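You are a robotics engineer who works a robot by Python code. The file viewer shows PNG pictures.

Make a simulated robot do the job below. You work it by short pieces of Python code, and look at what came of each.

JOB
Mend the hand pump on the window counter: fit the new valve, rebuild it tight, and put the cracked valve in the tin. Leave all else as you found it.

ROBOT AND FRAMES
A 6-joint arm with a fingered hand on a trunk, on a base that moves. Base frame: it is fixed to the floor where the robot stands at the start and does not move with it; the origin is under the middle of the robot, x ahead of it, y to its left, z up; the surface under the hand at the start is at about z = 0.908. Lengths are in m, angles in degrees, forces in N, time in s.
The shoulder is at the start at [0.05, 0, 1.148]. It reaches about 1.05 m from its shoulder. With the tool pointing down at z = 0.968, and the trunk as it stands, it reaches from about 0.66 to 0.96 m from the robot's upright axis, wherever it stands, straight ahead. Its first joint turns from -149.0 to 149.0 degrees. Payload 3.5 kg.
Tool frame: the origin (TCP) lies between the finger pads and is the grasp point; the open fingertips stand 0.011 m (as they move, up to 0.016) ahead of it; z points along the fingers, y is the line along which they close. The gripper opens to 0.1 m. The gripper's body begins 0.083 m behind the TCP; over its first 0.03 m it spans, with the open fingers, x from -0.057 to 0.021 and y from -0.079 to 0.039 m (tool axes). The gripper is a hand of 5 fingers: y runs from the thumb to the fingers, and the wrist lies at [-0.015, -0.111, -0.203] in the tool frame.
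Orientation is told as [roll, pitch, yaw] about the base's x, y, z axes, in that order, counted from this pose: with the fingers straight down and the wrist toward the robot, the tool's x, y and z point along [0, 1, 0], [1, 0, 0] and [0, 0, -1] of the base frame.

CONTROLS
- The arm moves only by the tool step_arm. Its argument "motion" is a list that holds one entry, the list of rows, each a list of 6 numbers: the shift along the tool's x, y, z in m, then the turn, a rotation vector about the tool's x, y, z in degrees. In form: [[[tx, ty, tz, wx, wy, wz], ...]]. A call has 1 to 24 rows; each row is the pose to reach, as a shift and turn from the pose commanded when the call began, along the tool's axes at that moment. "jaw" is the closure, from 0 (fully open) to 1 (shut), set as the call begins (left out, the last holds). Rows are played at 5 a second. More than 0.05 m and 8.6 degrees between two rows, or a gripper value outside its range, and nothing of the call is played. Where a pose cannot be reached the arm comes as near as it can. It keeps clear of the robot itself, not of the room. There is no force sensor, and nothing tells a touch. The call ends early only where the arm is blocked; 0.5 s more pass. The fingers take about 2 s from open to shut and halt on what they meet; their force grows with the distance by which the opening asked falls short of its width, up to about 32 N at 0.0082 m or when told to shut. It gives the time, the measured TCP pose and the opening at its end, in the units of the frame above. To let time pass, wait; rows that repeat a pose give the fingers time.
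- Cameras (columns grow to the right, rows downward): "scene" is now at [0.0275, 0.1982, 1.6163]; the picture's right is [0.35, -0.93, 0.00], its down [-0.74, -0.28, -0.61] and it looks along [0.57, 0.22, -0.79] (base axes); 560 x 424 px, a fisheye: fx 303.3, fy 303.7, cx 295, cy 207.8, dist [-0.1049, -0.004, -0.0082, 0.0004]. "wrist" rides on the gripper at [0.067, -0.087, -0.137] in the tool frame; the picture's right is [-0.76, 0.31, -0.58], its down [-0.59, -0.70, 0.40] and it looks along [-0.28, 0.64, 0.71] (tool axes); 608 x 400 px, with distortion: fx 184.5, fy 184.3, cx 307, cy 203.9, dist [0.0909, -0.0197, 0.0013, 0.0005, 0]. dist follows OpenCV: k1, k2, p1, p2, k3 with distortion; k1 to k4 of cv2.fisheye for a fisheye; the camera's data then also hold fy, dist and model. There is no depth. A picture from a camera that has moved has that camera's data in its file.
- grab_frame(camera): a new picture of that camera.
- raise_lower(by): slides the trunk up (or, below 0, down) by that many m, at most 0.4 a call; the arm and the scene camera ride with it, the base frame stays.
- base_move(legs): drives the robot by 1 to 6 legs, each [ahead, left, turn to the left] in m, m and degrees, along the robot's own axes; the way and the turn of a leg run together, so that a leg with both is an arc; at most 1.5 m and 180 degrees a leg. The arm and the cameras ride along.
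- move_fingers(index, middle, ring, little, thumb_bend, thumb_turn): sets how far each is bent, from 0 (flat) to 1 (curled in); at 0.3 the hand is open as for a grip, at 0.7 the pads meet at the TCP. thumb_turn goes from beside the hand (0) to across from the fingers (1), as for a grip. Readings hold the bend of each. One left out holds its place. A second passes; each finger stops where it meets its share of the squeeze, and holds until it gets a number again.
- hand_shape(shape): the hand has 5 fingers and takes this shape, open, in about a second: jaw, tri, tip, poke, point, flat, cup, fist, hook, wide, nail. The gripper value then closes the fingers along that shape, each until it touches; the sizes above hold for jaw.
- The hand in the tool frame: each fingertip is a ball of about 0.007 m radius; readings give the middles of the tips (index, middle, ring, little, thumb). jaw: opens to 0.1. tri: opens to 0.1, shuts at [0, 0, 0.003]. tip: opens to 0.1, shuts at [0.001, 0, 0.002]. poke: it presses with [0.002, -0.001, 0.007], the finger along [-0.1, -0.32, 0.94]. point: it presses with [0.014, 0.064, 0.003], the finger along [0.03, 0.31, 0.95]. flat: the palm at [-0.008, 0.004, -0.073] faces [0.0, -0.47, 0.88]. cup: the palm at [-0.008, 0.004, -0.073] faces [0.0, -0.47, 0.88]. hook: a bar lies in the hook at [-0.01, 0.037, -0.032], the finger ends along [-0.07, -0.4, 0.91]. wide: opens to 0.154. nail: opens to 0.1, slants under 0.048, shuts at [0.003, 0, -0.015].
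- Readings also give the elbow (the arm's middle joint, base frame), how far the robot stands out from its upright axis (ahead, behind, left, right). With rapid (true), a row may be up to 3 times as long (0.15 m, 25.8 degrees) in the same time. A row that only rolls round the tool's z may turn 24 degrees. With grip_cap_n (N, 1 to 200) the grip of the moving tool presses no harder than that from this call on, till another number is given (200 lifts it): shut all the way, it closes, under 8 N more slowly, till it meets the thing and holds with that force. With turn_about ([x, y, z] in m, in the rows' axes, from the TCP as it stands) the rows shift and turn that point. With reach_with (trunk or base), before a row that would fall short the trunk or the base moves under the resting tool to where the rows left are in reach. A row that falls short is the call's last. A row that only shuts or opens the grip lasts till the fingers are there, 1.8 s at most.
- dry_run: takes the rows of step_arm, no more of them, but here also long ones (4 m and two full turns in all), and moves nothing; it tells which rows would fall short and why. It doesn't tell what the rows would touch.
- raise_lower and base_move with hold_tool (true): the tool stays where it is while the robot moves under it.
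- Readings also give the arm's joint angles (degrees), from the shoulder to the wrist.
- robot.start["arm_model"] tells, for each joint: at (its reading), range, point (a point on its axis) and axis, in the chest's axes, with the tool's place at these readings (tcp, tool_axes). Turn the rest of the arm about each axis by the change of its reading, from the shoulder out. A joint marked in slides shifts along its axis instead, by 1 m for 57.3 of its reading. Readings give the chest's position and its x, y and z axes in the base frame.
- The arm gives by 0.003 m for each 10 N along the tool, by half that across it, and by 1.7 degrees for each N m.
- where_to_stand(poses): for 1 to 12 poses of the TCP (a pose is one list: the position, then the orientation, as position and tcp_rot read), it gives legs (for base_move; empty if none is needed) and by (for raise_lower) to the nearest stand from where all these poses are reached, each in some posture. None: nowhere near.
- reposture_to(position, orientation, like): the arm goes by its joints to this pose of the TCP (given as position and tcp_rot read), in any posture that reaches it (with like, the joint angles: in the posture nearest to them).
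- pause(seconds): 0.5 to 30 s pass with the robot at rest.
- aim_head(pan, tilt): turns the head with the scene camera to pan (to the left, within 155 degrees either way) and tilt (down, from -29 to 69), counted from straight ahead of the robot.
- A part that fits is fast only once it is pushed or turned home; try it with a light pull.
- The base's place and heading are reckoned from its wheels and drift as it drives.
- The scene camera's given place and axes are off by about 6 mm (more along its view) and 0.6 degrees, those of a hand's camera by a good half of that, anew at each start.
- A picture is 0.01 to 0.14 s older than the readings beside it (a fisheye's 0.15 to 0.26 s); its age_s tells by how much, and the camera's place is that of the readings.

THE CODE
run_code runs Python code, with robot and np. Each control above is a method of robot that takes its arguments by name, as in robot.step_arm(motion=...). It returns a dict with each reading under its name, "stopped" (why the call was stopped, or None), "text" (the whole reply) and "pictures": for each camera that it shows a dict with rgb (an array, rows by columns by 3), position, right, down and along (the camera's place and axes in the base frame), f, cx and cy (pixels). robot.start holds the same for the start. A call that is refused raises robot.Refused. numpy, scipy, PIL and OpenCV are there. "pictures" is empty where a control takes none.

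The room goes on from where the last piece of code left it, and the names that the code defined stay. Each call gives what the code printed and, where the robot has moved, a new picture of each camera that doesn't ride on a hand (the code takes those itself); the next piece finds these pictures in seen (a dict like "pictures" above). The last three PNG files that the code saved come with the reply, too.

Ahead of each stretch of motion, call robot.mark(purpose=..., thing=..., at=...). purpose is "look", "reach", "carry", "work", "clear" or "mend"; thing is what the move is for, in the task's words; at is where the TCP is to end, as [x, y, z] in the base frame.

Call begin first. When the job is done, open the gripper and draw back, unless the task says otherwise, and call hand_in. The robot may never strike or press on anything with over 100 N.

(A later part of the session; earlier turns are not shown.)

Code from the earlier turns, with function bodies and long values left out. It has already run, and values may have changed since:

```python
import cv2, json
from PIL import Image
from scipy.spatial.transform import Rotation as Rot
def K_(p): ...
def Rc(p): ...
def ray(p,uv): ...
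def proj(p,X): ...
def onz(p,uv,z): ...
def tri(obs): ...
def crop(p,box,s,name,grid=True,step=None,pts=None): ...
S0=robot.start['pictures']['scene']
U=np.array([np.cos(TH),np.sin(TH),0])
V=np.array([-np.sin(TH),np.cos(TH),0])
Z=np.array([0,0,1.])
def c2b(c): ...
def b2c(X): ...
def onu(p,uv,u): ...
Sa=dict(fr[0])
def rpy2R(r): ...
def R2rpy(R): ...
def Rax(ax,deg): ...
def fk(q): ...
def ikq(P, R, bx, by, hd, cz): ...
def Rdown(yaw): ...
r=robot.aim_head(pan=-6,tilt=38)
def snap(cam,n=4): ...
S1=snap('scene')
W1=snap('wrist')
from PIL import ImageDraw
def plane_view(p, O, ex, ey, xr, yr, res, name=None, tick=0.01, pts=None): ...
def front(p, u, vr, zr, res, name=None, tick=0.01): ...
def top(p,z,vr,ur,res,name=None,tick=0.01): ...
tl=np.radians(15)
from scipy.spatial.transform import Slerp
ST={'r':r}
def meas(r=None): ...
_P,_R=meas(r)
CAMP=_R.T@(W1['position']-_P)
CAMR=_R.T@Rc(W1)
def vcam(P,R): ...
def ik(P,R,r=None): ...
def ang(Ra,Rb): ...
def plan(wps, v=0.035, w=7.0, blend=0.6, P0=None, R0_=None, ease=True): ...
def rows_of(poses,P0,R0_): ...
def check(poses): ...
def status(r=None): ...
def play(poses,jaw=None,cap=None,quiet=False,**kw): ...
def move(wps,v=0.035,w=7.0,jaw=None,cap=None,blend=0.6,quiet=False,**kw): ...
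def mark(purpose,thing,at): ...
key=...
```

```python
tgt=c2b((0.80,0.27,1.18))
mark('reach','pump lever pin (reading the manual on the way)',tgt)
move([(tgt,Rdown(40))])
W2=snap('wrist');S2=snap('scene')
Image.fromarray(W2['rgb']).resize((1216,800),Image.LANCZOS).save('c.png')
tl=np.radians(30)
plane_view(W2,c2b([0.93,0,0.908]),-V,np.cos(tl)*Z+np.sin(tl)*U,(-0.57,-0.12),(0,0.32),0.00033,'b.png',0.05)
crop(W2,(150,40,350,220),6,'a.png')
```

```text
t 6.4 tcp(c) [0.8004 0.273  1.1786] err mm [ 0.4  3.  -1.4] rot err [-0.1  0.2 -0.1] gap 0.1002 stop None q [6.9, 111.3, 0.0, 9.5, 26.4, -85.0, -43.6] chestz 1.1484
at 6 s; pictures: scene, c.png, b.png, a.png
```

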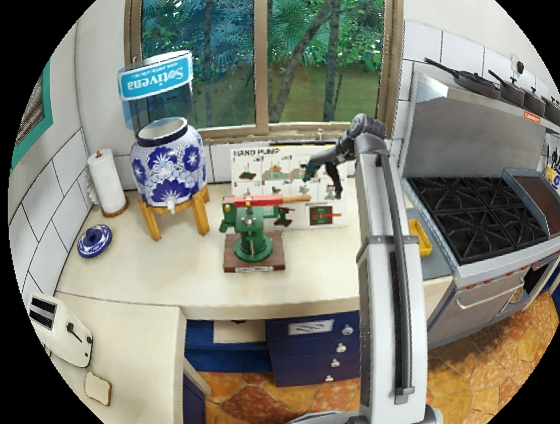

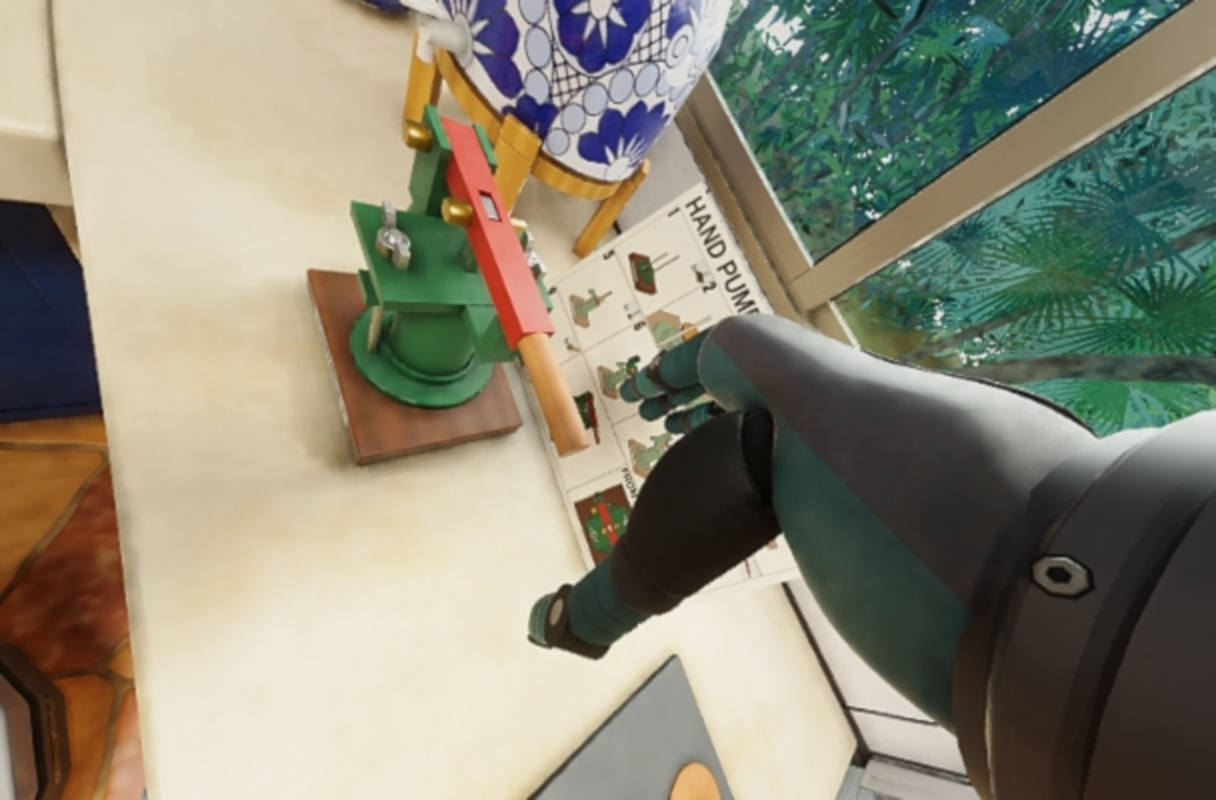

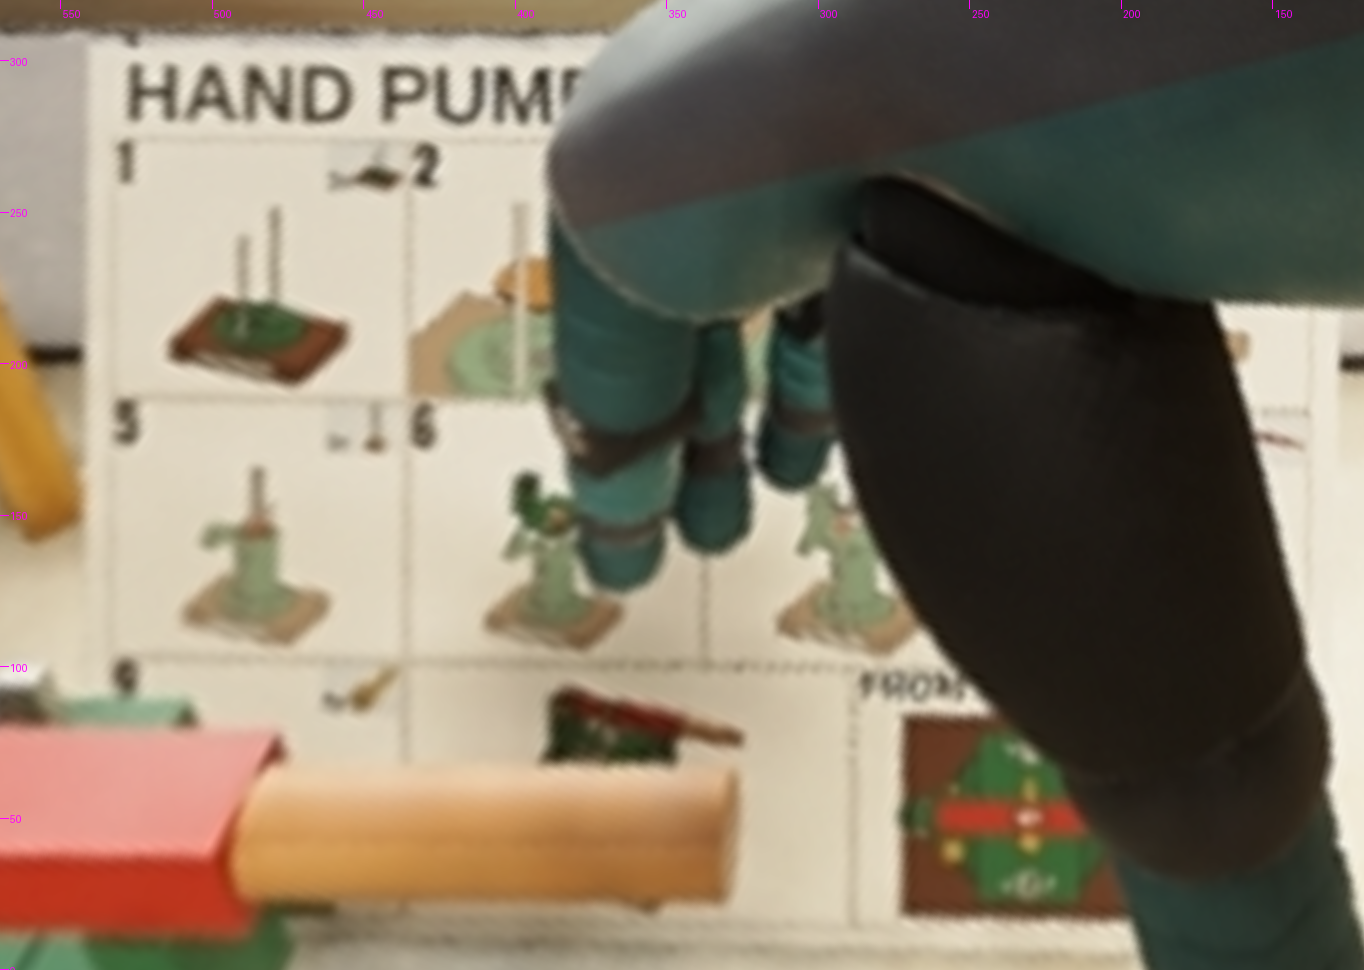

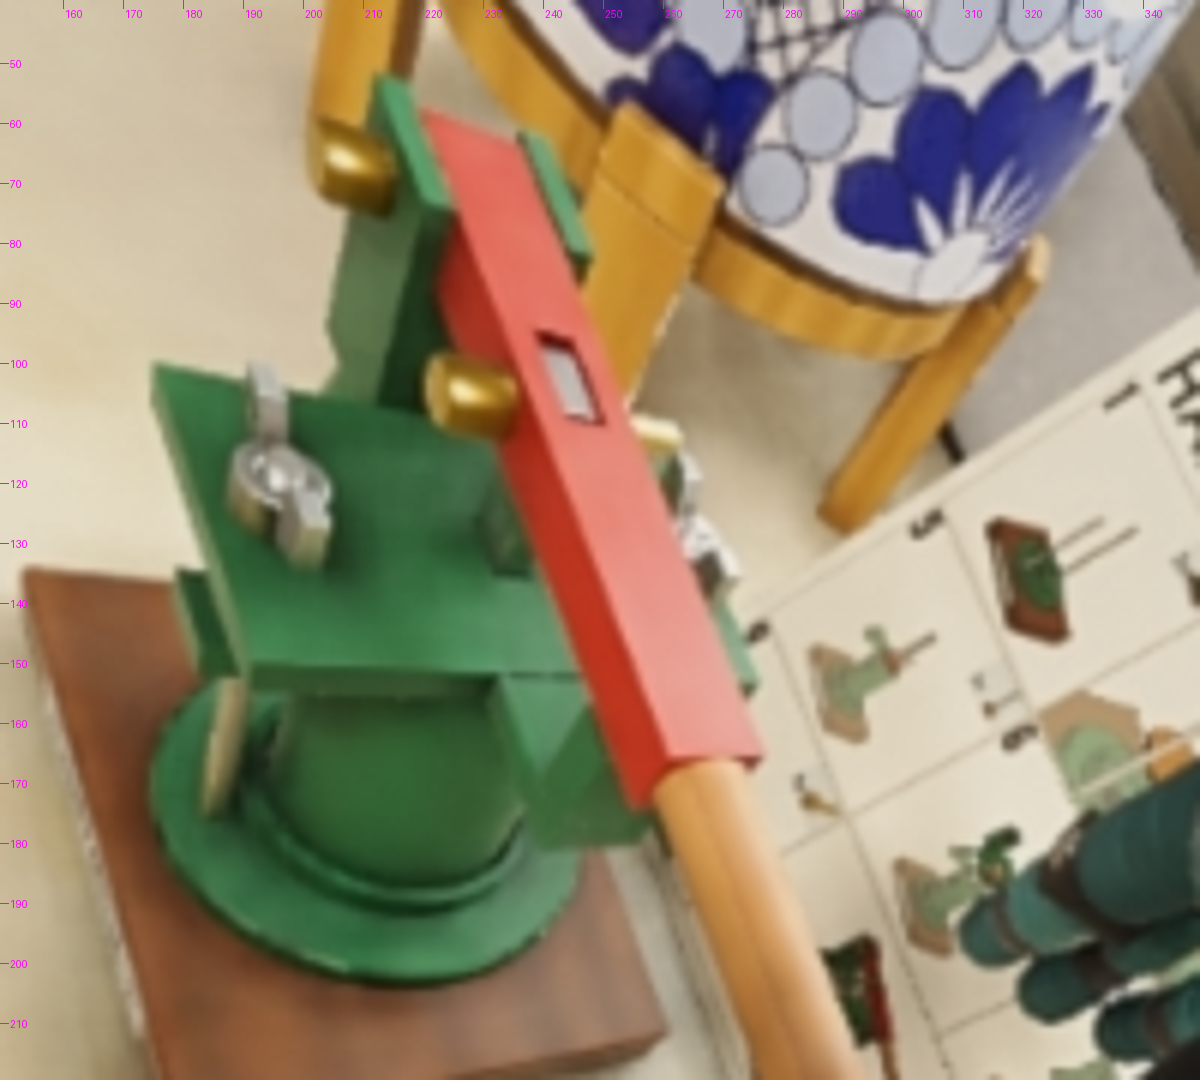

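```python
mark('reach','pump lever pin',c2b((0.81,0.49,1.125)))
r=robot.hand_shape(shape='tip');ST['r']=r;print(r['text']);status()
W3=snap('wrist')
Image.fromarray(W3['rgb']).resize((1216,800),Image.LANCZOS).save('c.png')
print(W2['position'],W3['position'])
plane_view(W2,c2b([0.93,0,0.908]),-V,np.cos(tl)*Z+np.sin(tl)*U,(-0.5,-0.4),(0.06,0.16),0.00015,'b.png',0.05)
```

```text
clock: 7.3
position: [0.6819, 0.4995, 1.1789]
tcp_rot: [-0.1, 0.2, 57.3]
finger_gap: 0.0995
shape: tip
bend: [0.3, 0.87, 0.92, 0.9, 0.29, 0.98]
fingertips: [[0.0011, 0.0546, 0.0006], [-0.0087, -0.0082, -0.0262], [-0.0251, -0.0151, -0.0377], [-0.0361, -0.0118, -0.0397], [-0.0004, -0.058, 0.0029]]
joint angles: [7.0, 111.3, 0.0, 9.4, 26.4, -85.0, -43.6]
elbow: [0.5411, 0.3829, 1.3488]
trunk travel left (down, up): [-0.643, 0.067]
robot x, y, heading: [-0.0027, 0.2803, 16.9]
stands out: [0.778, 0.333, 0.31, 0.31]
chest position: [-0.0046, 0.2803, 1.1484]
chest axes: [[0.9572, 0.2895, 0.0005], [-0.2895, 0.9572, -0.0005], [-0.0007, 0.0004, 1.0]]
head pan, tilt: [-6.0, 37.9]
t 7.3 tcp(c) [0.8001 0.2727 1.1789] err mm [ 0.1  2.7 -1.1] rot err [-0.2  0.1 -0.1] gap 0.0995 stop None q [7.0, 111.3, 0.0, 9.4, 26.4, -85.0, -43.6] chestz 1.1484
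[0.5804 0.4631 1.3172] [0.5801 0.4627 1.3174]
at 7 s; pictures: scene, c.png, b.png
```

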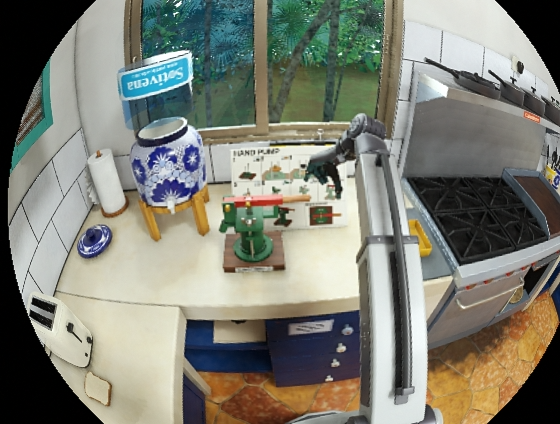

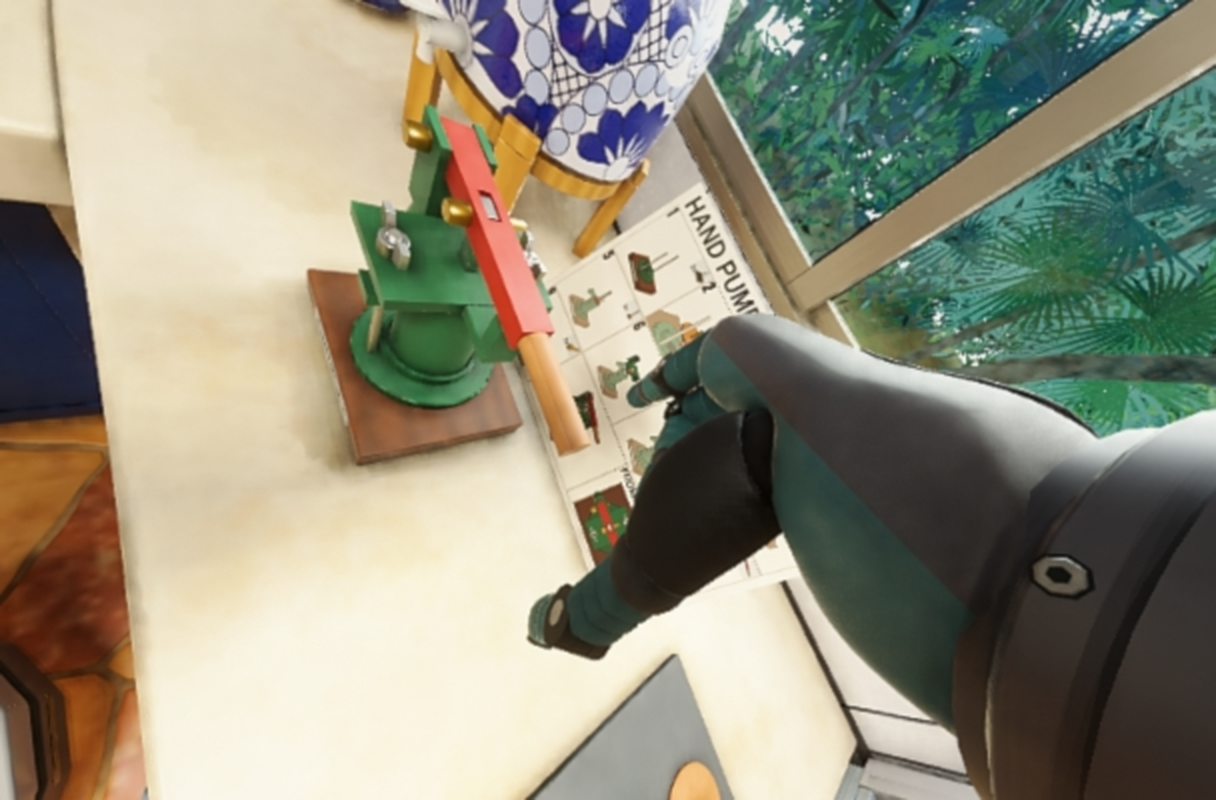

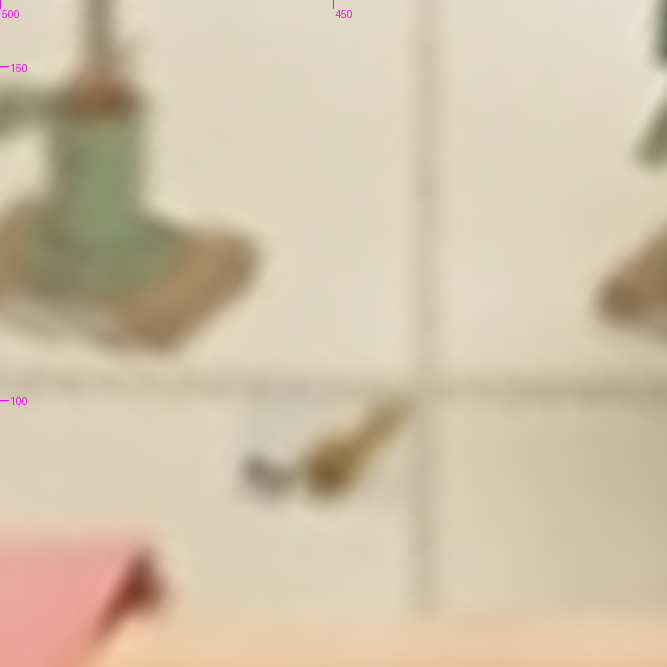

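```python
ST['P'],ST['R']=meas()
def Rt(yaw,phi=0,psi=0): # yaw in counter frame; phi leans the fingers forward (+u); psi leans them to the left (+v)
    return Rax(U,psi)@Rax(V,-phi)@Rdown(yaw)
Rpin=Rt(90,35); print(b2c(Rpin.T))
tgt=c2b((0.765,0.49,1.165))
ps=plan([(c2b((0.77,0.38,1.19)),Rt(68,18)),(tgt,Rpin)]);print(check(ps))
play(ps,jaw=0.6)
print(ST['r']['fingertips'])
W4=snap('wrist');S4=snap('scene')
Image.fromarray(W4['rgb']).resize((1216,800),Image.LANCZOS).save('c.png')
```

```text
[[-0.8192 -0.     -0.5736]
 [-0.      1.     -0.    ]
 [ 0.5736  0.     -0.8192]]
rows 10; pan -12..6 lift 110..112 slide 5.4..9.0 r4 27..34 pitch -84..-71 r6 -90..-46
t 9.9 tcp(c) [0.7672 0.49   1.1641] err mm [ 2.2 -0.  -0.9] rot err [0.1 0.2 0.1] gap 0.0416 stop None q [-12.1, 109.3, 0.0, 5.6, 31.9, -71.4, -90.4] chestz 1.1477
[[0.0, 0.0263, 0.0038], [-0.0091, -0.0111, -0.0324], [-0.0234, -0.0175, -0.0408], [-0.0329, -0.0157, -0.049], [0.0007, -0.0282, 0.0035]]
at 10 s; pictures: scene, c.png
```

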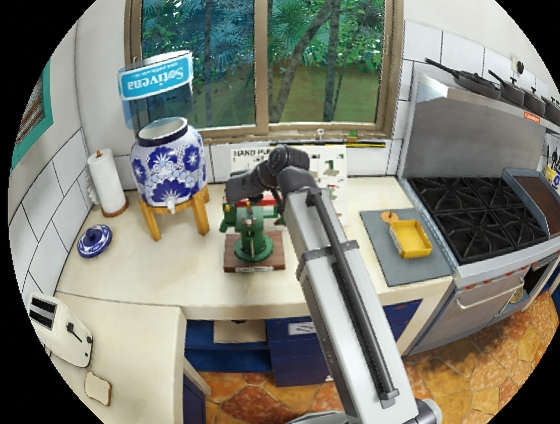

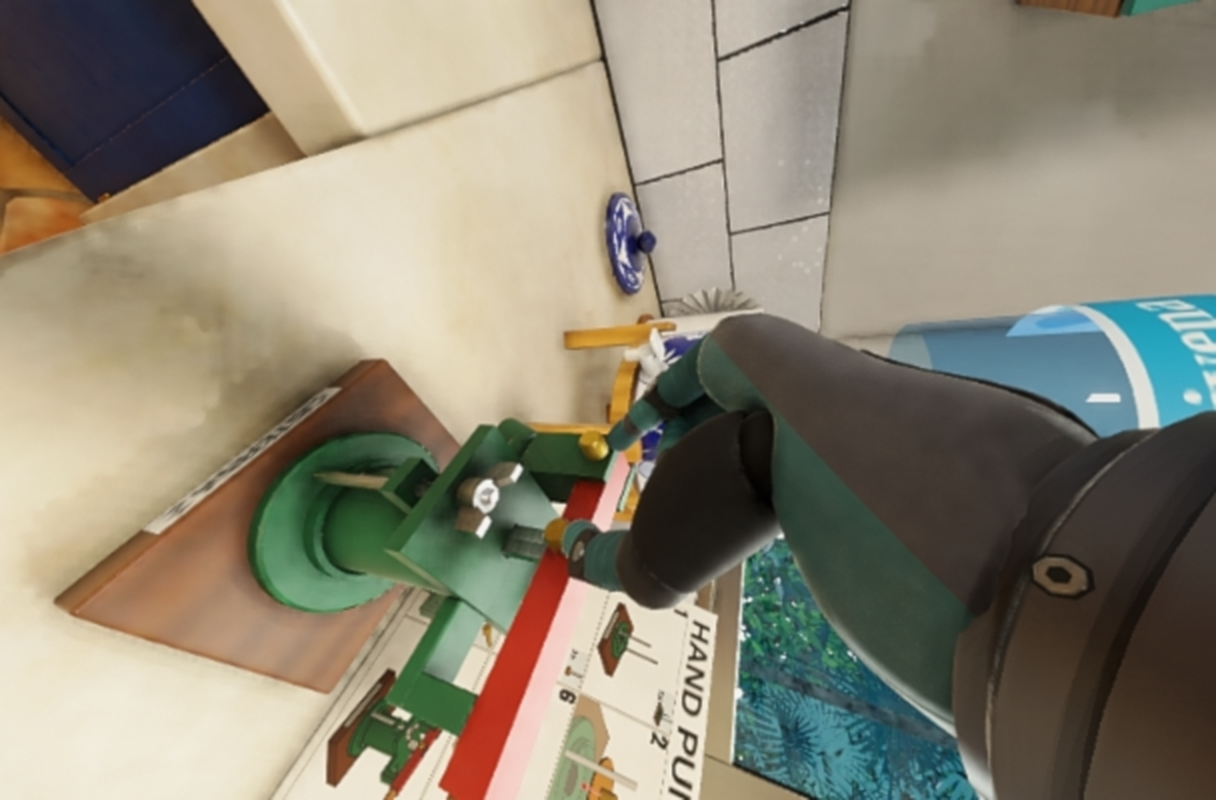

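```python
VV={}
def view(p,c,half,name,N=1000,up=None,pts=None,lines=None,key=None,gamma=1.0):
    # upright pinhole view centred on counter-frame point c, half = half width in m at that distance
    X=c2b(c);o=np.array(p['position']);a=X-o;D=np.linalg.norm(a);a/=D
    up_=Z if up is None else up
    rt=np.cross(a,up_);rt/=np.linalg.norm(rt);dn=np.cross(a,rt);f=N/2*D/half
    g=np.arange(N)-N/2;gx,gy=np.meshgrid(g,g);d=a+gx[...,None]/f*rt+gy[...,None]/f*dn
    uv=proj(p,(o+d).reshape(-1,3)).reshape(N,N,2).astype(np.float32)
    src=p['rgb'] if gamma==1 else (255*(p['rgb']/255.)**gamma).astype(np.uint8)
    im=Image.fromarray(cv2.remap(src,uv[...,0],uv[...,1],cv2.INTER_CUBIC));dr=ImageDraw.Draw(im)
    for t in range(100,N,100):
        dr.line([(t,0),(t,8)],fill=(255,0,255));dr.text((t+2,8),str(t),fill=(255,0,255));dr.line([(0,t),(8,t)],fill=(255,0,255));dr.text((10,t-5),str(t),fill=(255,0,255))
    def pv(c_):
        q=c2b(c_)-o;return (N/2+f*(q@rt)/(q@a),N/2+f*(q@dn)/(q@a))
    for c_ in (pts if pts is not None else []):
        x,y=pv(c_);dr.ellipse([x-2.5,y-2.5,x+2.5,y+2.5],fill=(0,255,255))
    for L in (lines if lines is not None else []): dr.line([pv(c_) for c_ in L],fill=(0,255,255))
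    if name: im.save(name)
    VV[key or name]=(p,o,a,rt,dn,f,N);return im
def vp(key,xy):
    p,o,a,rt,dn,f,N=VV[key];return p,proj(p,o+a+(xy[0]-N/2)/f*rt+(xy[1]-N/2)/f*dn)
def wpose(p):
    R=Rc(p)@CAMR.T;return p['position']-R@CAMP,R
print(b2c(wpose(W4)[0]))
view(W3,(0.82,0.48,1.08),0.12,'a.png',key='W3');view(W4,(0.82,0.48,1.08),0.12,'b.png',key='W4')
```

```text
[0.7682 0.4881 1.1655]
at 10 s; pictures: a.png, b.png
```

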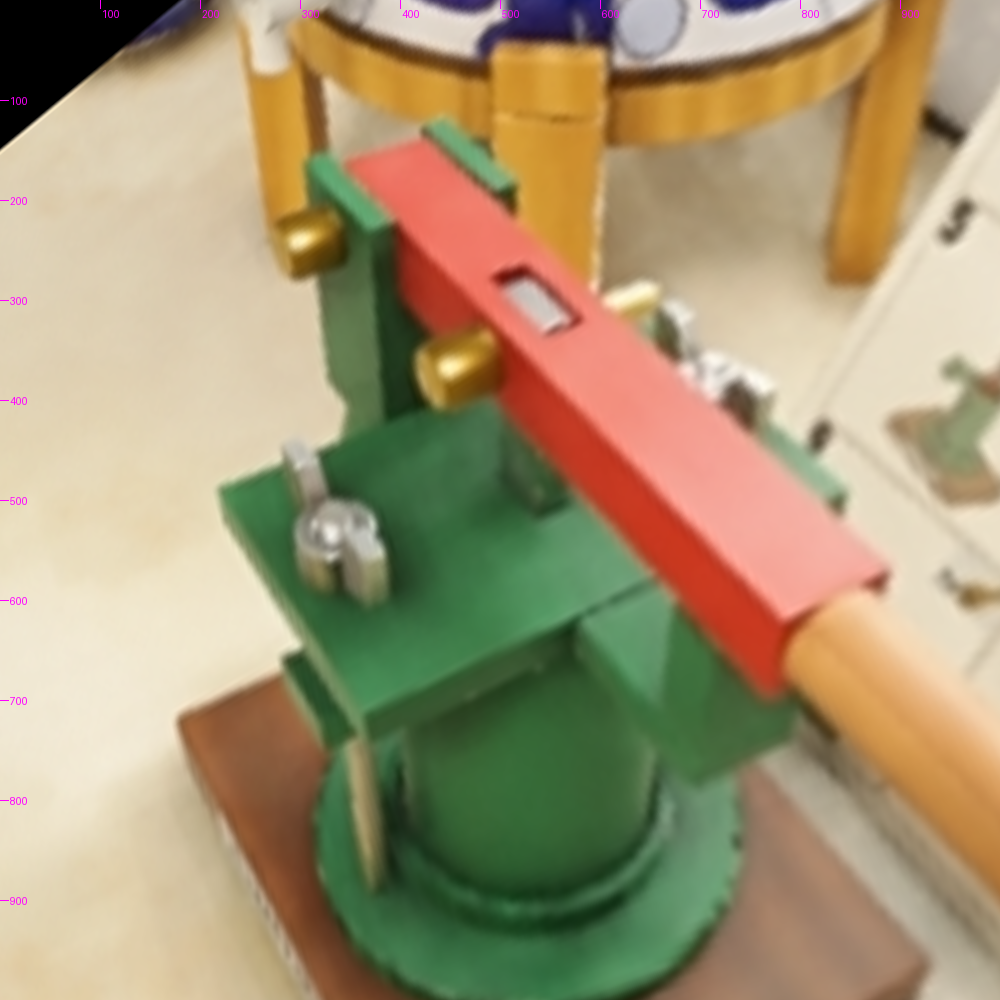

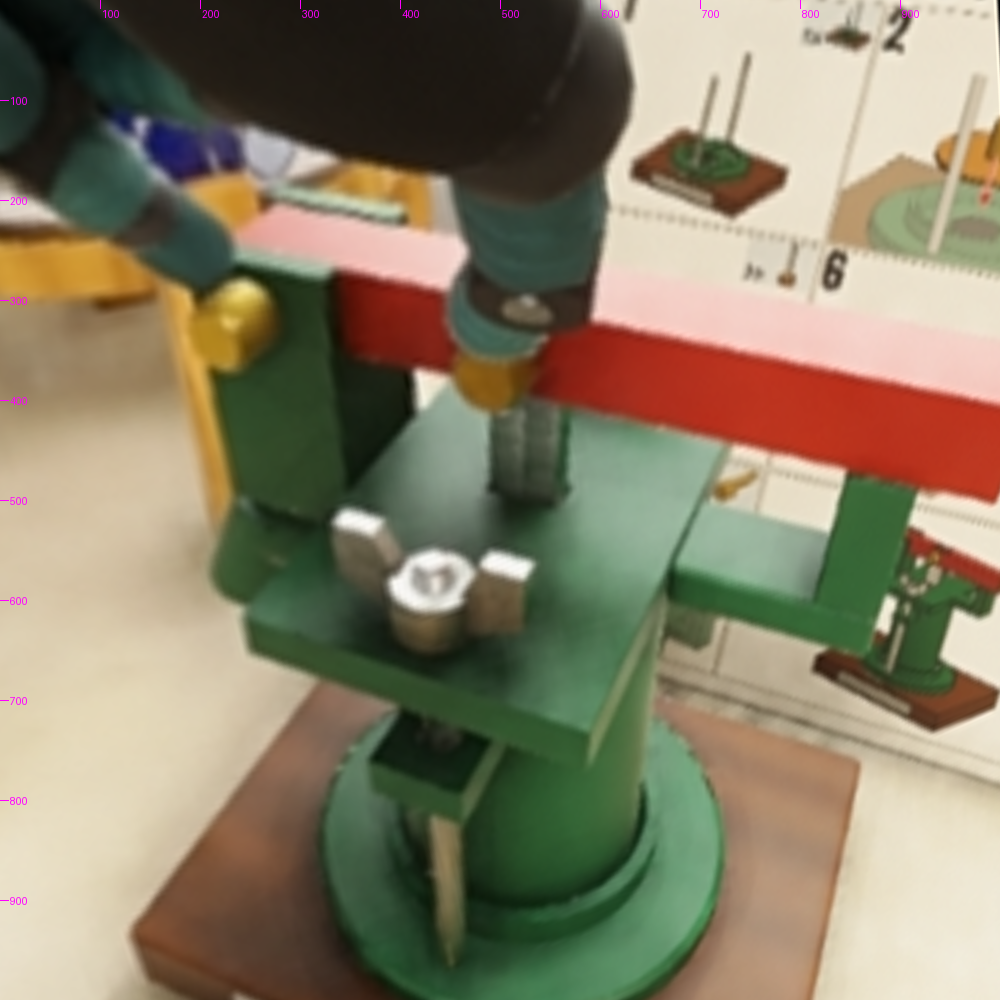

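```python
g=robot.grab_frame(camera='wrist');print({k:v for k,v in g.items() if k!='pictures'})
M34=dict(capFL=((220,487),(246,612)),capFR=((367,715),(590,733)),studtop=((333,530),(432,578)),cheekFR=((370,228),(330,272)),cheekBR=((516,188),(407,207)),pivhead=((287,247),(215,340)),boardFL=((180,720),(133,935)),boardBR=((928,960),(860,765)),studfoot=((376,888),(451,962)),rest=((697,783),(868,655)),armroot=((580,622),(675,565)),wingL=((298,452),(358,520)),wingR=((368,548),(506,565)),rodfoot=((535,515),(556,503)),lugFL=((283,660),(372,757)))
for n,(a,b_) in M34.items():
    X,e=tri([vp('W3',a),vp('W4',b_)]);print(n,b2c(X),e)
```

```text
{'stopped': None, 'text': 'taken', 'taken': ''}
capFL [0.7625 0.5138 1.0832] [array([-0.4,  1. ]), array([ 1.2, -0.2])]
capFR [0.762  0.4374 1.0808] [array([-0.5,  0.7]), array([ 1.5, -0.3])]
studtop [0.7747 0.4759 1.0954] [array([-0.3,  0.7]), array([ 1. , -0.2])]
cheekFR [0.8066 0.513  1.1408] [array([-0.2,  1.3]), array([ 1.2, -0.4])]
cheekBR [0.8455 0.5148 1.1387] [array([-0.1,  0.6]), array([ 0.5, -0.2])]
pivhead [0.796  0.5369 1.1255] [array([-0.2,  1.6]), array([ 1.4, -0.4])]
boardFL [0.7511 0.5722 0.9354] [array([-0.5,  0.6]), array([1.1, 0.1])]
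boardBR [0.902  0.3788 0.9364] [array([-0.6,  0.7]), array([ 1.9, -0.6])]
studfoot [0.7753 0.4765 0.9469] [array([-0.4,  0.5]), array([ 1.1, -0. ])]
rest [0.8135 0.3922 1.0721] [array([-0.9,  1.2]), array([ 3., -1.])]
armroot [0.8133 0.4354 1.0815] [array([-0.4,  0.6]), array([ 1.1, -0.3])]
wingL [0.7751 0.4921 1.1053] [array([-0.3,  1. ]), array([ 1.2, -0.2])]
wingR [0.7759 0.4603 1.1031] [array([-0.2,  0.5]), array([ 0.8, -0.2])]
rodfoot [0.8215 0.4668 1.0835] [array([-0.3,  0.7]), array([ 1.1, -0.3])]
lugFL [0.7621 0.4864 1.0486] [array([-0.3,  0.4]), array([ 0.7, -0.1])]
at 10 s; pictures: none, as the robot has not moved
```

```python
def tipoverlay(p,tips,name,box=(250,170,350,340),s=7,rad=0.007,dx=None):
    P,R=wpose(p);pts=[]
    for t in tips:
        c=P+R@np.array(t);a=c-p['position'];a/=np.linalg.norm(a);e1=np.cross(a,Z);e1/=np.linalg.norm(e1);e2=np.cross(a,e1)
        pts+=[c]+[c+rad*(np.cos(x)*e1+np.sin(x)*e2) for x in np.linspace(0,6.283,20)]
    crop(p if dx is None else dx(p),box,s,name,pts=proj(p if dx is None else dx(p),np.array(pts)))
tipoverlay(W4,[[0.0,0.0263,0.0038],[0.0007,-0.0282,0.0035]],'a.png',box=(260,180,350,310),s=8)
tipoverlay(W1,[[0.0062,0.0556,-0.0003],[-0.0102,0.0575,0.0042],[-0.0278,0.0564,-0.0002],[-0.0004,-0.058,0.0029]],'b.png',box=(250,170,360,340),s=6)
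```

```text
at 10 s; pictures: a.png, b.png
```

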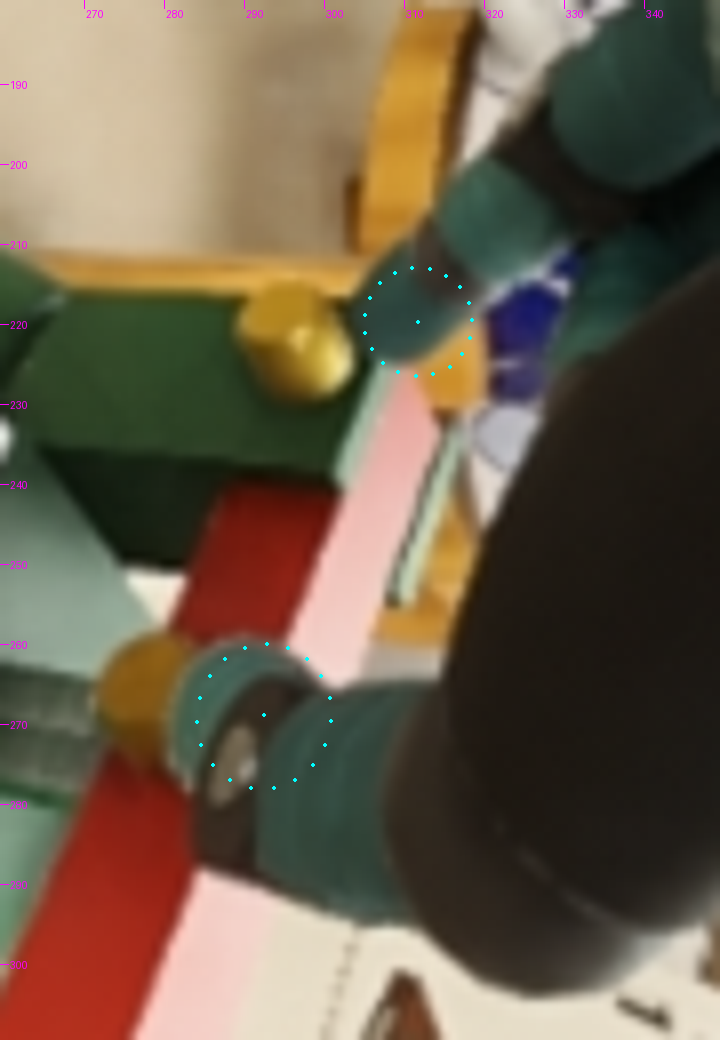

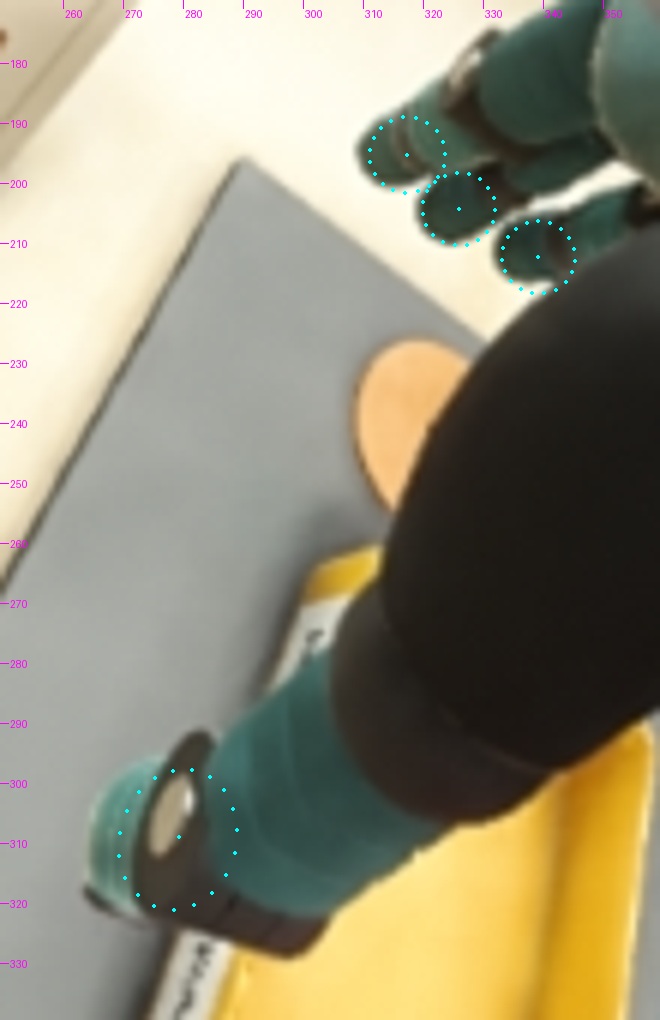

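```python
from scipy.optimize import least_squares
from scipy.sparse import lil_matrix
CARD=(c2b([0.93,0,0.908]),-V,np.cos(np.radians(30))*Z+np.sin(np.radians(30))*U,(-0.56,-0.11),(-0.01,0.32))
def rect(p,PL,res):
    return np.array(plane_view(p,PL[0],PL[1],PL[2],PL[3],PL[4],res,None,None).convert('L')).astype(np.float32)
def match_plane(views,PL,res=0.0007,half=14,search=22,thr=0.85,nmax=150,blur=1.2):
    ims={k:cv2.GaussianBlur(rect(p,PL,res),(0,0),blur) for k,p in views.items()};tracks=[];used=[]
    toX=lambda x,y: PL[0]+(PL[3][0]+x*res)*PL[1]+(PL[4][1]-y*res)*PL[2]
    for ref in ims:
        A=ims[ref];ok=cv2.erode((A>1).astype(np.uint8),np.ones((2*half+9,)*2,np.uint8),borderValue=0)
        cs=cv2.goodFeaturesToTrack(A,nmax,0.02,half,mask=ok,blockSize=11)
        if cs is None: continue
        for x,y in cs.reshape(-1,2).astype(int):
            T=A[y-half:y+half+1,x-half:x+half+1];tr={ref:proj(views[ref],toX(x,y))}
            if any(ref in t and np.linalg.norm(t[ref]-tr[ref])<5 for t in tracks): continue
            for k,B in ims.items():
                if k==ref: continue
                x0,y0=max(0,x-half-search),max(0,y-half-search);S=B[y0:y+half+search+1,x0:x+half+search+1]
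                if min(S.shape)<2*half+5: continue
                c=cv2.matchTemplate(S,T,cv2.TM_CCOEFF_NORMED);j,i=np.unravel_index(c.argmax(),c.shape)
                if c[j,i]<thr or j in(0,c.shape[0]-1) or i in (0,c.shape[1]-1): continue
                if S[j:j+2*half+1,i:i+2*half+1].min()<1: continue
                dx=.5*(c[j,i-1]-c[j,i+1])/(c[j,i-1]-2*c[j,i]+c[j,i+1]);dy=.5*(c[j-1,i]-c[j+1,i])/(c[j-1,i]-2*c[j,i]+c[j+1,i])
                tr[k]=proj(views[k],toX(x0+i+dx+half,y0+j+dy+half))
            if len(tr)>1: tracks.append(tr)
    return tracks
VIEWS=dict(W1=W1,W3=W3,W4=W4,S1=S1,S0=Sa)
TR=match_plane({k:VIEWS[k] for k in ('W3','W4','W1')},CARD)
print(len(TR),[sum(k in t for t in TR) for k in VIEWS])
TRs=match_plane({k:VIEWS[k] for k in ('S1','S0','W3','W1','W4')},CARD,res=0.0012,half=14,search=16,blur=2.0)
print(len(TRs),[sum(k in t for t in TRs) for k in VIEWS])
HP=[{ 'W3':vp('W3',a)[1],'W4':vp('W4',b_)[1]} for n,(a,b_) in M34.items()]
from collections import Counter
print(Counter(tuple(sorted(t)) for t in TR),Counter(tuple(sorted(t)) for t in TRs))
```

```text
85 [42, 78, 56, 0, 0]
146 [78, 55, 42, 124, 128]
Counter({('W3', 'W4'): 43, ('W1', 'W3'): 29, ('W1', 'W4'): 7, ('W1', 'W3', 'W4'): 6}) Counter({('S0', 'S1', 'W1'): 44, ('S0', 'S1'): 22, ('S0', 'S1', 'W3', 'W4'): 20, ('S0', 'S1', 'W1', 'W3'): 11, ('S0', 'S1', 'W3'): 8, ('S0', 'W1'): 8, ('S1', 'W4'): 6, ('S0', 'S1', 'W1', 'W4'): 4, ('W3', 'W4'): 4, ('S1', 'W1'): 3, ('S0', 'W3'): 3, ('S0', 'W1', 'W3'): 3, ('S1', 'W3', 'W4'): 2, ('S0', 'S1', 'W1', 'W3', 'W4'): 2, ('S0', 'S1', 'W4'): 1, ('S0', 'W1', 'W4'): 1, ('S1', 'W3'): 1, ('W1', 'W3'): 1, ('W1', 'W4'): 1, ('S0', 'W4'): 1})
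at 10 s; pictures: none, as the robot has not moved
```

```python
def nrm(p,uv):
    d=ray(p,uv)@Rc(p);return d[:2]/d[2]
def apply6(p,x):  # offset in the camera's own axes
    R=Rc(p);q=dict(p);M=R@Rot.from_rotvec(x[3:]).as_matrix();q.update(position=p['position']+R@x[:3],right=M[:,0],down=M[:,1],along=M[:,2]);return q
def BA(VIEWS,tracks,tipobs=(),sv=(0.0006,0.0015),verbose=True):
    ks=list(VIEWS);ki={k:i for i,k in enumerate(ks)};isW=np.array([VIEWS[k]['model']!='fisheye' for k in ks])
    X0=np.array([tri([(VIEWS[k],uv) for k,uv in t.items()])[0] for t in tracks])
    ob=[(ki[k],j,*(ray(VIEWS[k],uv)@Rc(VIEWS[k]))) for j,t in enumerate(tracks) for k,uv in t.items()];ob=np.array(ob)
    vi=ob[:,0].astype(int);pj=ob[:,1].astype(int);D=ob[:,2:]
    e1=np.cross(D,[0,1,0]);e1/=np.linalg.norm(e1,axis=1)[:,None];e2=np.cross(D,e1)
    Rv=np.array([Rc(VIEWS[k]) for k in ks]);Pv=np.array([VIEWS[k]['position'] for k in ks]);F=np.array([VIEWS[k]['f'] for k in ks])/0.5
    nv=len(ks);sig=np.r_[[.0035]*3,[.006]*3,[.006,.006,.01],[.0105]*3,np.concatenate([[0.01]*3+[0.01]*3 if k=='S0' else [sv[0]]*3+[sv[1]]*3 for k in ks])]
    nc=12+6*nv
    def res(c,X):
        off=np.where(isW[:,None],c[:6],c[6:12])+c[12:].reshape(nv,6)
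        R=Rv@Rot.from_rotvec(off[:,3:]).as_matrix();P=Pv+np.einsum('nij,nj->ni',Rv,off[:,:3])
        q=np.einsum('nji,nj->ni',R[vi],X[pj]-P[vi]);q/=np.linalg.norm(q,axis=1)[:,None]
        return np.c_[(q*e1).sum(1),(q*e2).sum(1)]*F[vi][:,None]
    def prior(c):
        out=[c/sig]
        for t,uv,s in tipobs:
            out.append((proj(apply6(vcam(np.zeros(3),np.eye(3)),c[:6]),np.array(t))-np.array(uv))/s)
        return np.concatenate(out)
    c=np.zeros(nc);X=X0.copy();npt=len(X)
    for it in range(14):
        r=res(c,X);rn=np.linalg.norm(r,axis=1);s=8 if it<3 else 1.5;w=1/np.sqrt(1+(rn/s)**2)
        Jc=np.zeros((len(r),2,nc));eps=1e-6
        for i in range(6):
            d=np.zeros(nc);d[12+i::6]=eps;J=(res(c+d,X)-r)/eps
            Jc[np.arange(len(r)),:,12+6*vi+i]=J;Jc[isW[vi],:,i]=J[isW[vi]];Jc[~isW[vi],:,6+i]=J[~isW[vi]]
        Jx=np.stack([(res(c,X+np.eye(3)[i]*eps)-r)/eps for i in range(3)],-1)
        Jc*=w[:,None,None];Jx*=w[:,None,None];rw=r*w[:,None]
        p0=prior(c);Jp=np.stack([(prior(c+np.eye(nc)[i]*eps)-p0)/eps for i in range(nc)],-1) if it%4==0 else Jp
        Jf=Jc.reshape(-1,nc);H=Jf.T@Jf+Jp.T@Jp;g=Jf.T@rw.ravel()+Jp.T@p0
        Hx=np.zeros((npt,3,3));np.add.at(Hx,pj,np.einsum('nai,naj->nij',Jx,Jx));Hx+=np.eye(3)*10
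        B=np.zeros((npt,nc,3));np.add.at(B,pj,np.einsum('nai,naj->nij',Jc,Jx));gx=np.zeros((npt,3));np.add.at(gx,pj,np.einsum('nai,na->ni',Jx,rw))
        Hi=np.linalg.inv(Hx);BH=B@Hi;Sg=H-np.einsum('nij,nkj->ik',BH,B,optimize=True);dc=-np.linalg.solve(Sg,g-np.einsum('nij,nj->i',BH,gx))
        c+=dc;X+=-np.einsum('nij,nj->ni',Hi,gx+np.einsum('nij,i->nj',B,dc))
    rn=np.linalg.norm(res(c,X),axis=1)*.5;sd=np.sqrt(np.diag(np.linalg.inv(Sg)))
    sc=np.r_[[1000]*3,[57.3]*3]
    if verbose:
        print('wrist',np.round(c[:6]*sc,2),'+-',np.round(sd[:6]*sc,2));print('scene',np.round(c[6:12]*sc,2),'+-',np.round(sd[6:12]*sc,2))
        for k in ks: print(k,np.round(c[12+6*ki[k]:18+6*ki[k]]*sc,2),'n',(vi==ki[k]).sum(),'med px',np.round(np.median(rn[vi==ki[k]]),2) if (vi==ki[k]).any() else None)
    CV={k:apply6(VIEWS[k],(c[:6] if isW[ki[k]] else c[6:12])+c[12+6*ki[k]:18+6*ki[k]]) for k in ks}
    return c,X,CV
TIPS=[([-0.0102,0.0575,0.0042],(324.8,204.0),1.5),([-0.0278,0.0564,-0.0002],(337.8,211),1.5),([0.0062,0.0556,-0.0003],(315.3,194.5),1.5),([0.0,0.0263,0.0038],(309.7,218.3),1.5)]
c,X,CV=BA(VIEWS,HP+TR+TRs,TIPS)
for n,x in zip(M34,X): print(n,b2c(x))
```

```text
wrist [ 2.9  -0.18  0.94 -0.36 -0.26  0.19] +- [0.97 0.8  1.8  0.17 0.18 0.15]
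scene [ 3.35 -0.71 -3.75  0.04  0.31 -0.31] +- [4.24 4.07 4.77 0.23 0.24 0.19]
W1 [-0.01 -0.18 -0.17  0.03 -0.03  0.03] n 120 med px 0.06
W3 [ 0.05  0.36  0.12 -0.07 -0.   -0.  ] n 148 med px 0.06
W4 [ 0.04 -0.18  0.09  0.01  0.02 -0.01] n 113 med px 0.06
S1 [ 0.03 -0.02 -0.01 -0.    0.   -0.01] n 124 med px 0.11
S0 [-0.15  2.64 -2.    0.2   0.14  0.  ] n 128 med px 0.09
capFL [0.7661 0.5158 1.0806]
capFR [0.7652 0.4381 1.0784]
studtop [0.7784 0.4772 1.0933]
cheekFR [0.8106 0.5142 1.1396]
cheekBR [0.8497 0.5156 1.1377]
pivhead [0.7999 0.5384 1.1239]
boardFL [0.754  0.5748 0.9302]
boardBR [0.9042 0.3769 0.9337]
studfoot [0.778  0.4773 0.9425]
rest [0.8162 0.3911 1.0697]
armroot [0.8169 0.4355 1.0795]
wingL [0.7788 0.4936 1.1033]
wingR [0.7795 0.4614 1.1013]
rodfoot [0.8253 0.4672 1.0815]
lugFL [0.7656 0.488  1.0455]
at 10 s; pictures: none, as the robot has not moved
```

```python
CAL={'w':c[:6].copy(),'s':c[6:12].copy()}
def cor(p): return apply6(p,CAL['s'] if p['model']=='fisheye' else CAL['w'])
def circ(c,r,ax,n=24):
    ax=np.array(ax,float);ax/=np.linalg.norm(ax);e1=np.cross(ax,[0,1,0] if abs(ax[1])<.9 else [1,0,0]);e1/=np.linalg.norm(e1);e2=np.cross(ax,e1)
    return [np.array(c)+r*(np.cos(t)*e1+np.sin(t)*e2) for t in np.linspace(0,2*np.pi,n+1)]
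def box(u0,u1,v0,v1,z0,z1):
    a=lambda z:[np.array(x) for x in [(u0,v0,z),(u1,v0,z),(u1,v1,z),(u0,v1,z),(u0,v0,z)]]
    return [a(z0),a(z1)]+[[x,y] for x,y in zip(a(z0),a(z1))]
view(CV['W3'],(0.82,0.50,1.12),0.06,'a.png',key='W3');view(CV['W4'],(0.81,0.50,1.11),0.06,'b.png',key='W4')
```

```text
at 10 s; pictures: a.png, b.png
```

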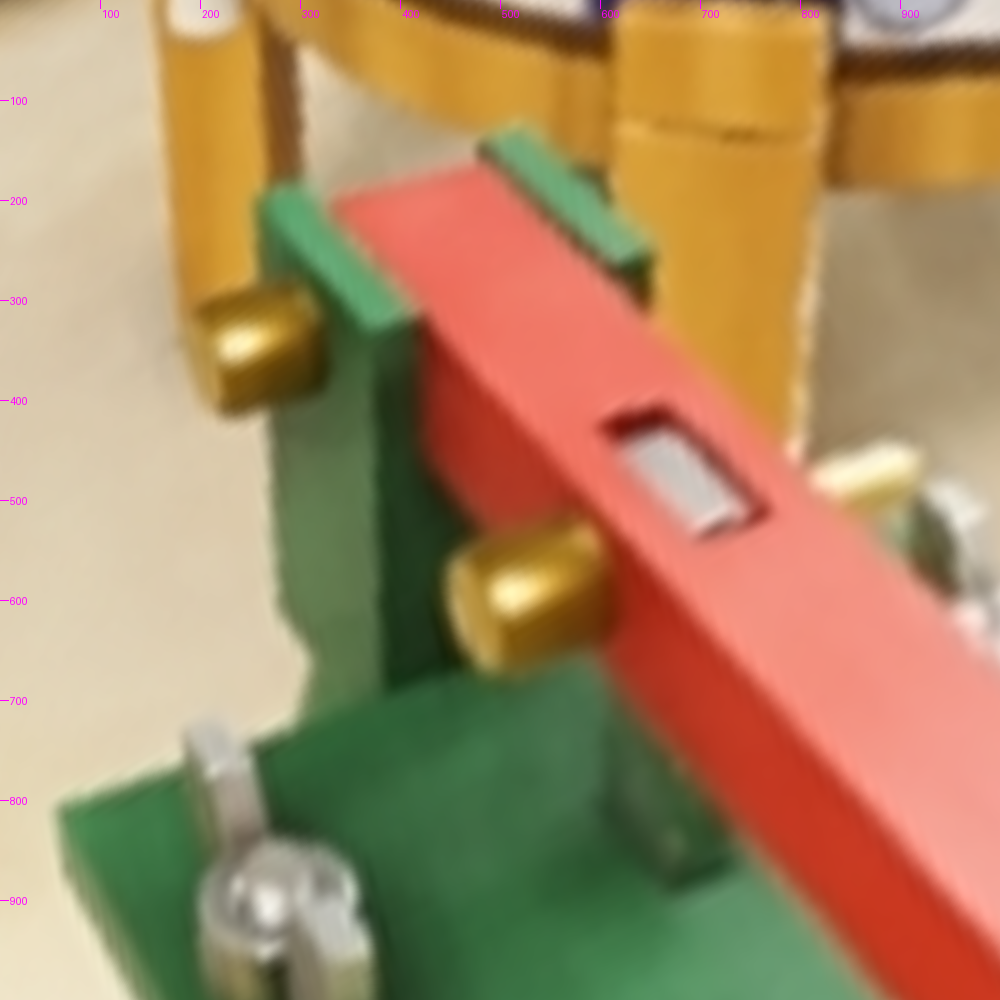

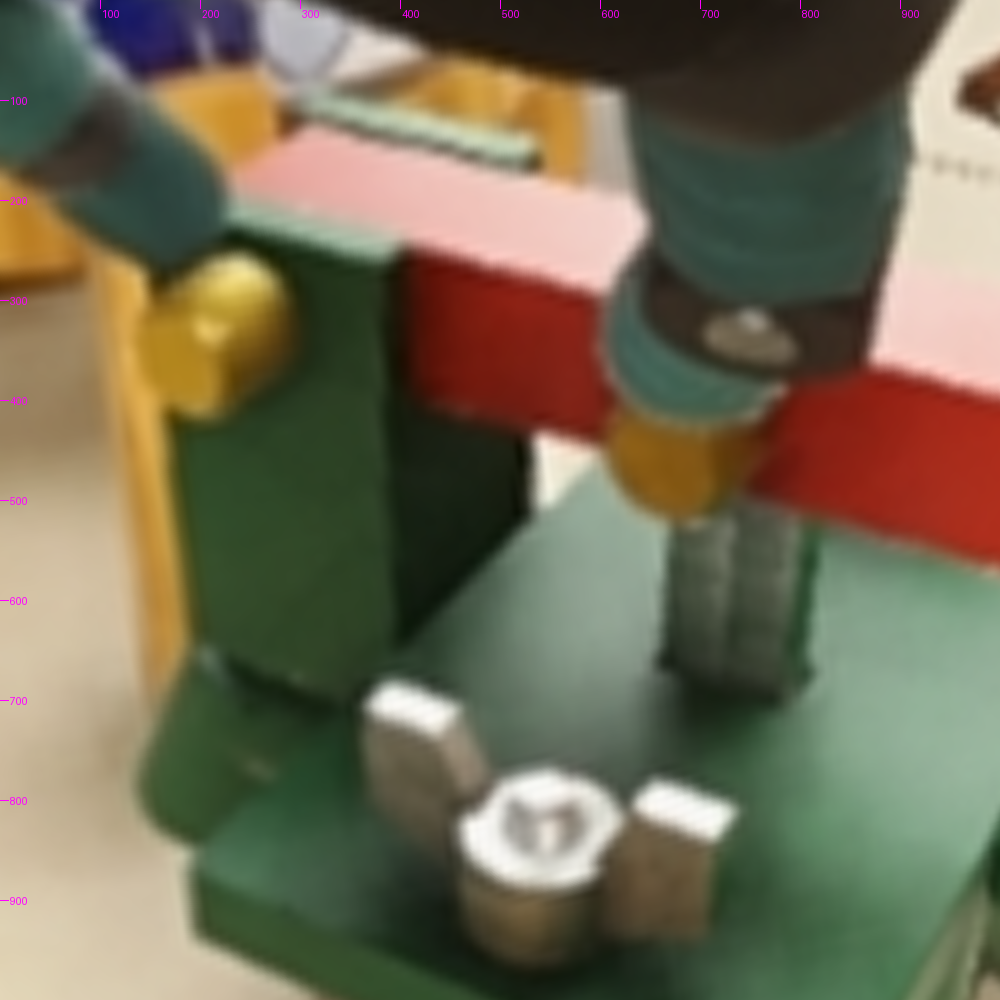

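```python
for n,a,b_ in [('pivfront',(208,362),(178,366)),('rodfront',(473,612),(660,462)),('cheekFR',(375,330),(385,262)),('cheekBR',(655,250),(540,145)),('cheekBL',(520,125),(325,88)),('cheekFL',(258,200),(213,222)),('stud',(275,893),(543,826)),('capFL',(57,808),(190,868)),('leverLB',(482,163),(312,124)),('rodFR',(672,885),(780,700))]:
    X_,e=tri([vp('W3',a),vp('W4',b_)]);print(n,b2c(X_),e)
def cyl(c,r,ax,L):
    return [circ(c,r,ax),circ(np.array(c)+np.array(ax)*L,r,ax)]
L=cyl((0.7985,0.538,1.1235),0.0075,(1,0,0),0.013)+cyl((0.8055,0.4775,1.1215),0.0075,(1,0,0),0.013)
view(CV['W3'],(0.82,0.50,1.12),0.06,'a.png',key='W3',lines=L);view(CV['W4'],(0.81,0.50,1.11),0.06,'b.png',key='W4',lines=L)
```

```text
pivfront [0.7987 0.538  1.1239] [array([-0. ,  0.2]), array([ 0.2, -0.1])]
rodfront [0.8041 0.4768 1.1256] [array([ 0. , -0.1]), array([-0.1,  0. ])]
cheekFR [0.812  0.5165 1.137 ] [array([-0. ,  0.2]), array([ 0.2, -0. ])]
cheekBR [0.851  0.5169 1.1368] [array([-0.,  0.]), array([ 0., -0.])]
cheekBL [0.8496 0.5494 1.139 ] [array([-0.,  0.]), array([ 0., -0.])]
cheekFL [0.8073 0.5386 1.1417] [array([-0.3,  2.7]), array([ 2.1, -0.6])]
stud [0.7785 0.4773 1.0933] [array([-0.1,  0.2]), array([ 0.2, -0. ])]
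capFL [0.7657 0.5164 1.0798] [array([-0.1,  0.2]), array([ 0.3, -0. ])]
leverLB [0.8425 0.5469 1.1366] [array([ 0. , -0.1]), array([-0.1,  0. ])]
rodFR [0.8267 0.4683 1.08  ] [array([-0.,  0.]), array([ 0.1, -0. ])]
at 10 s; pictures: a.png, b.png
```

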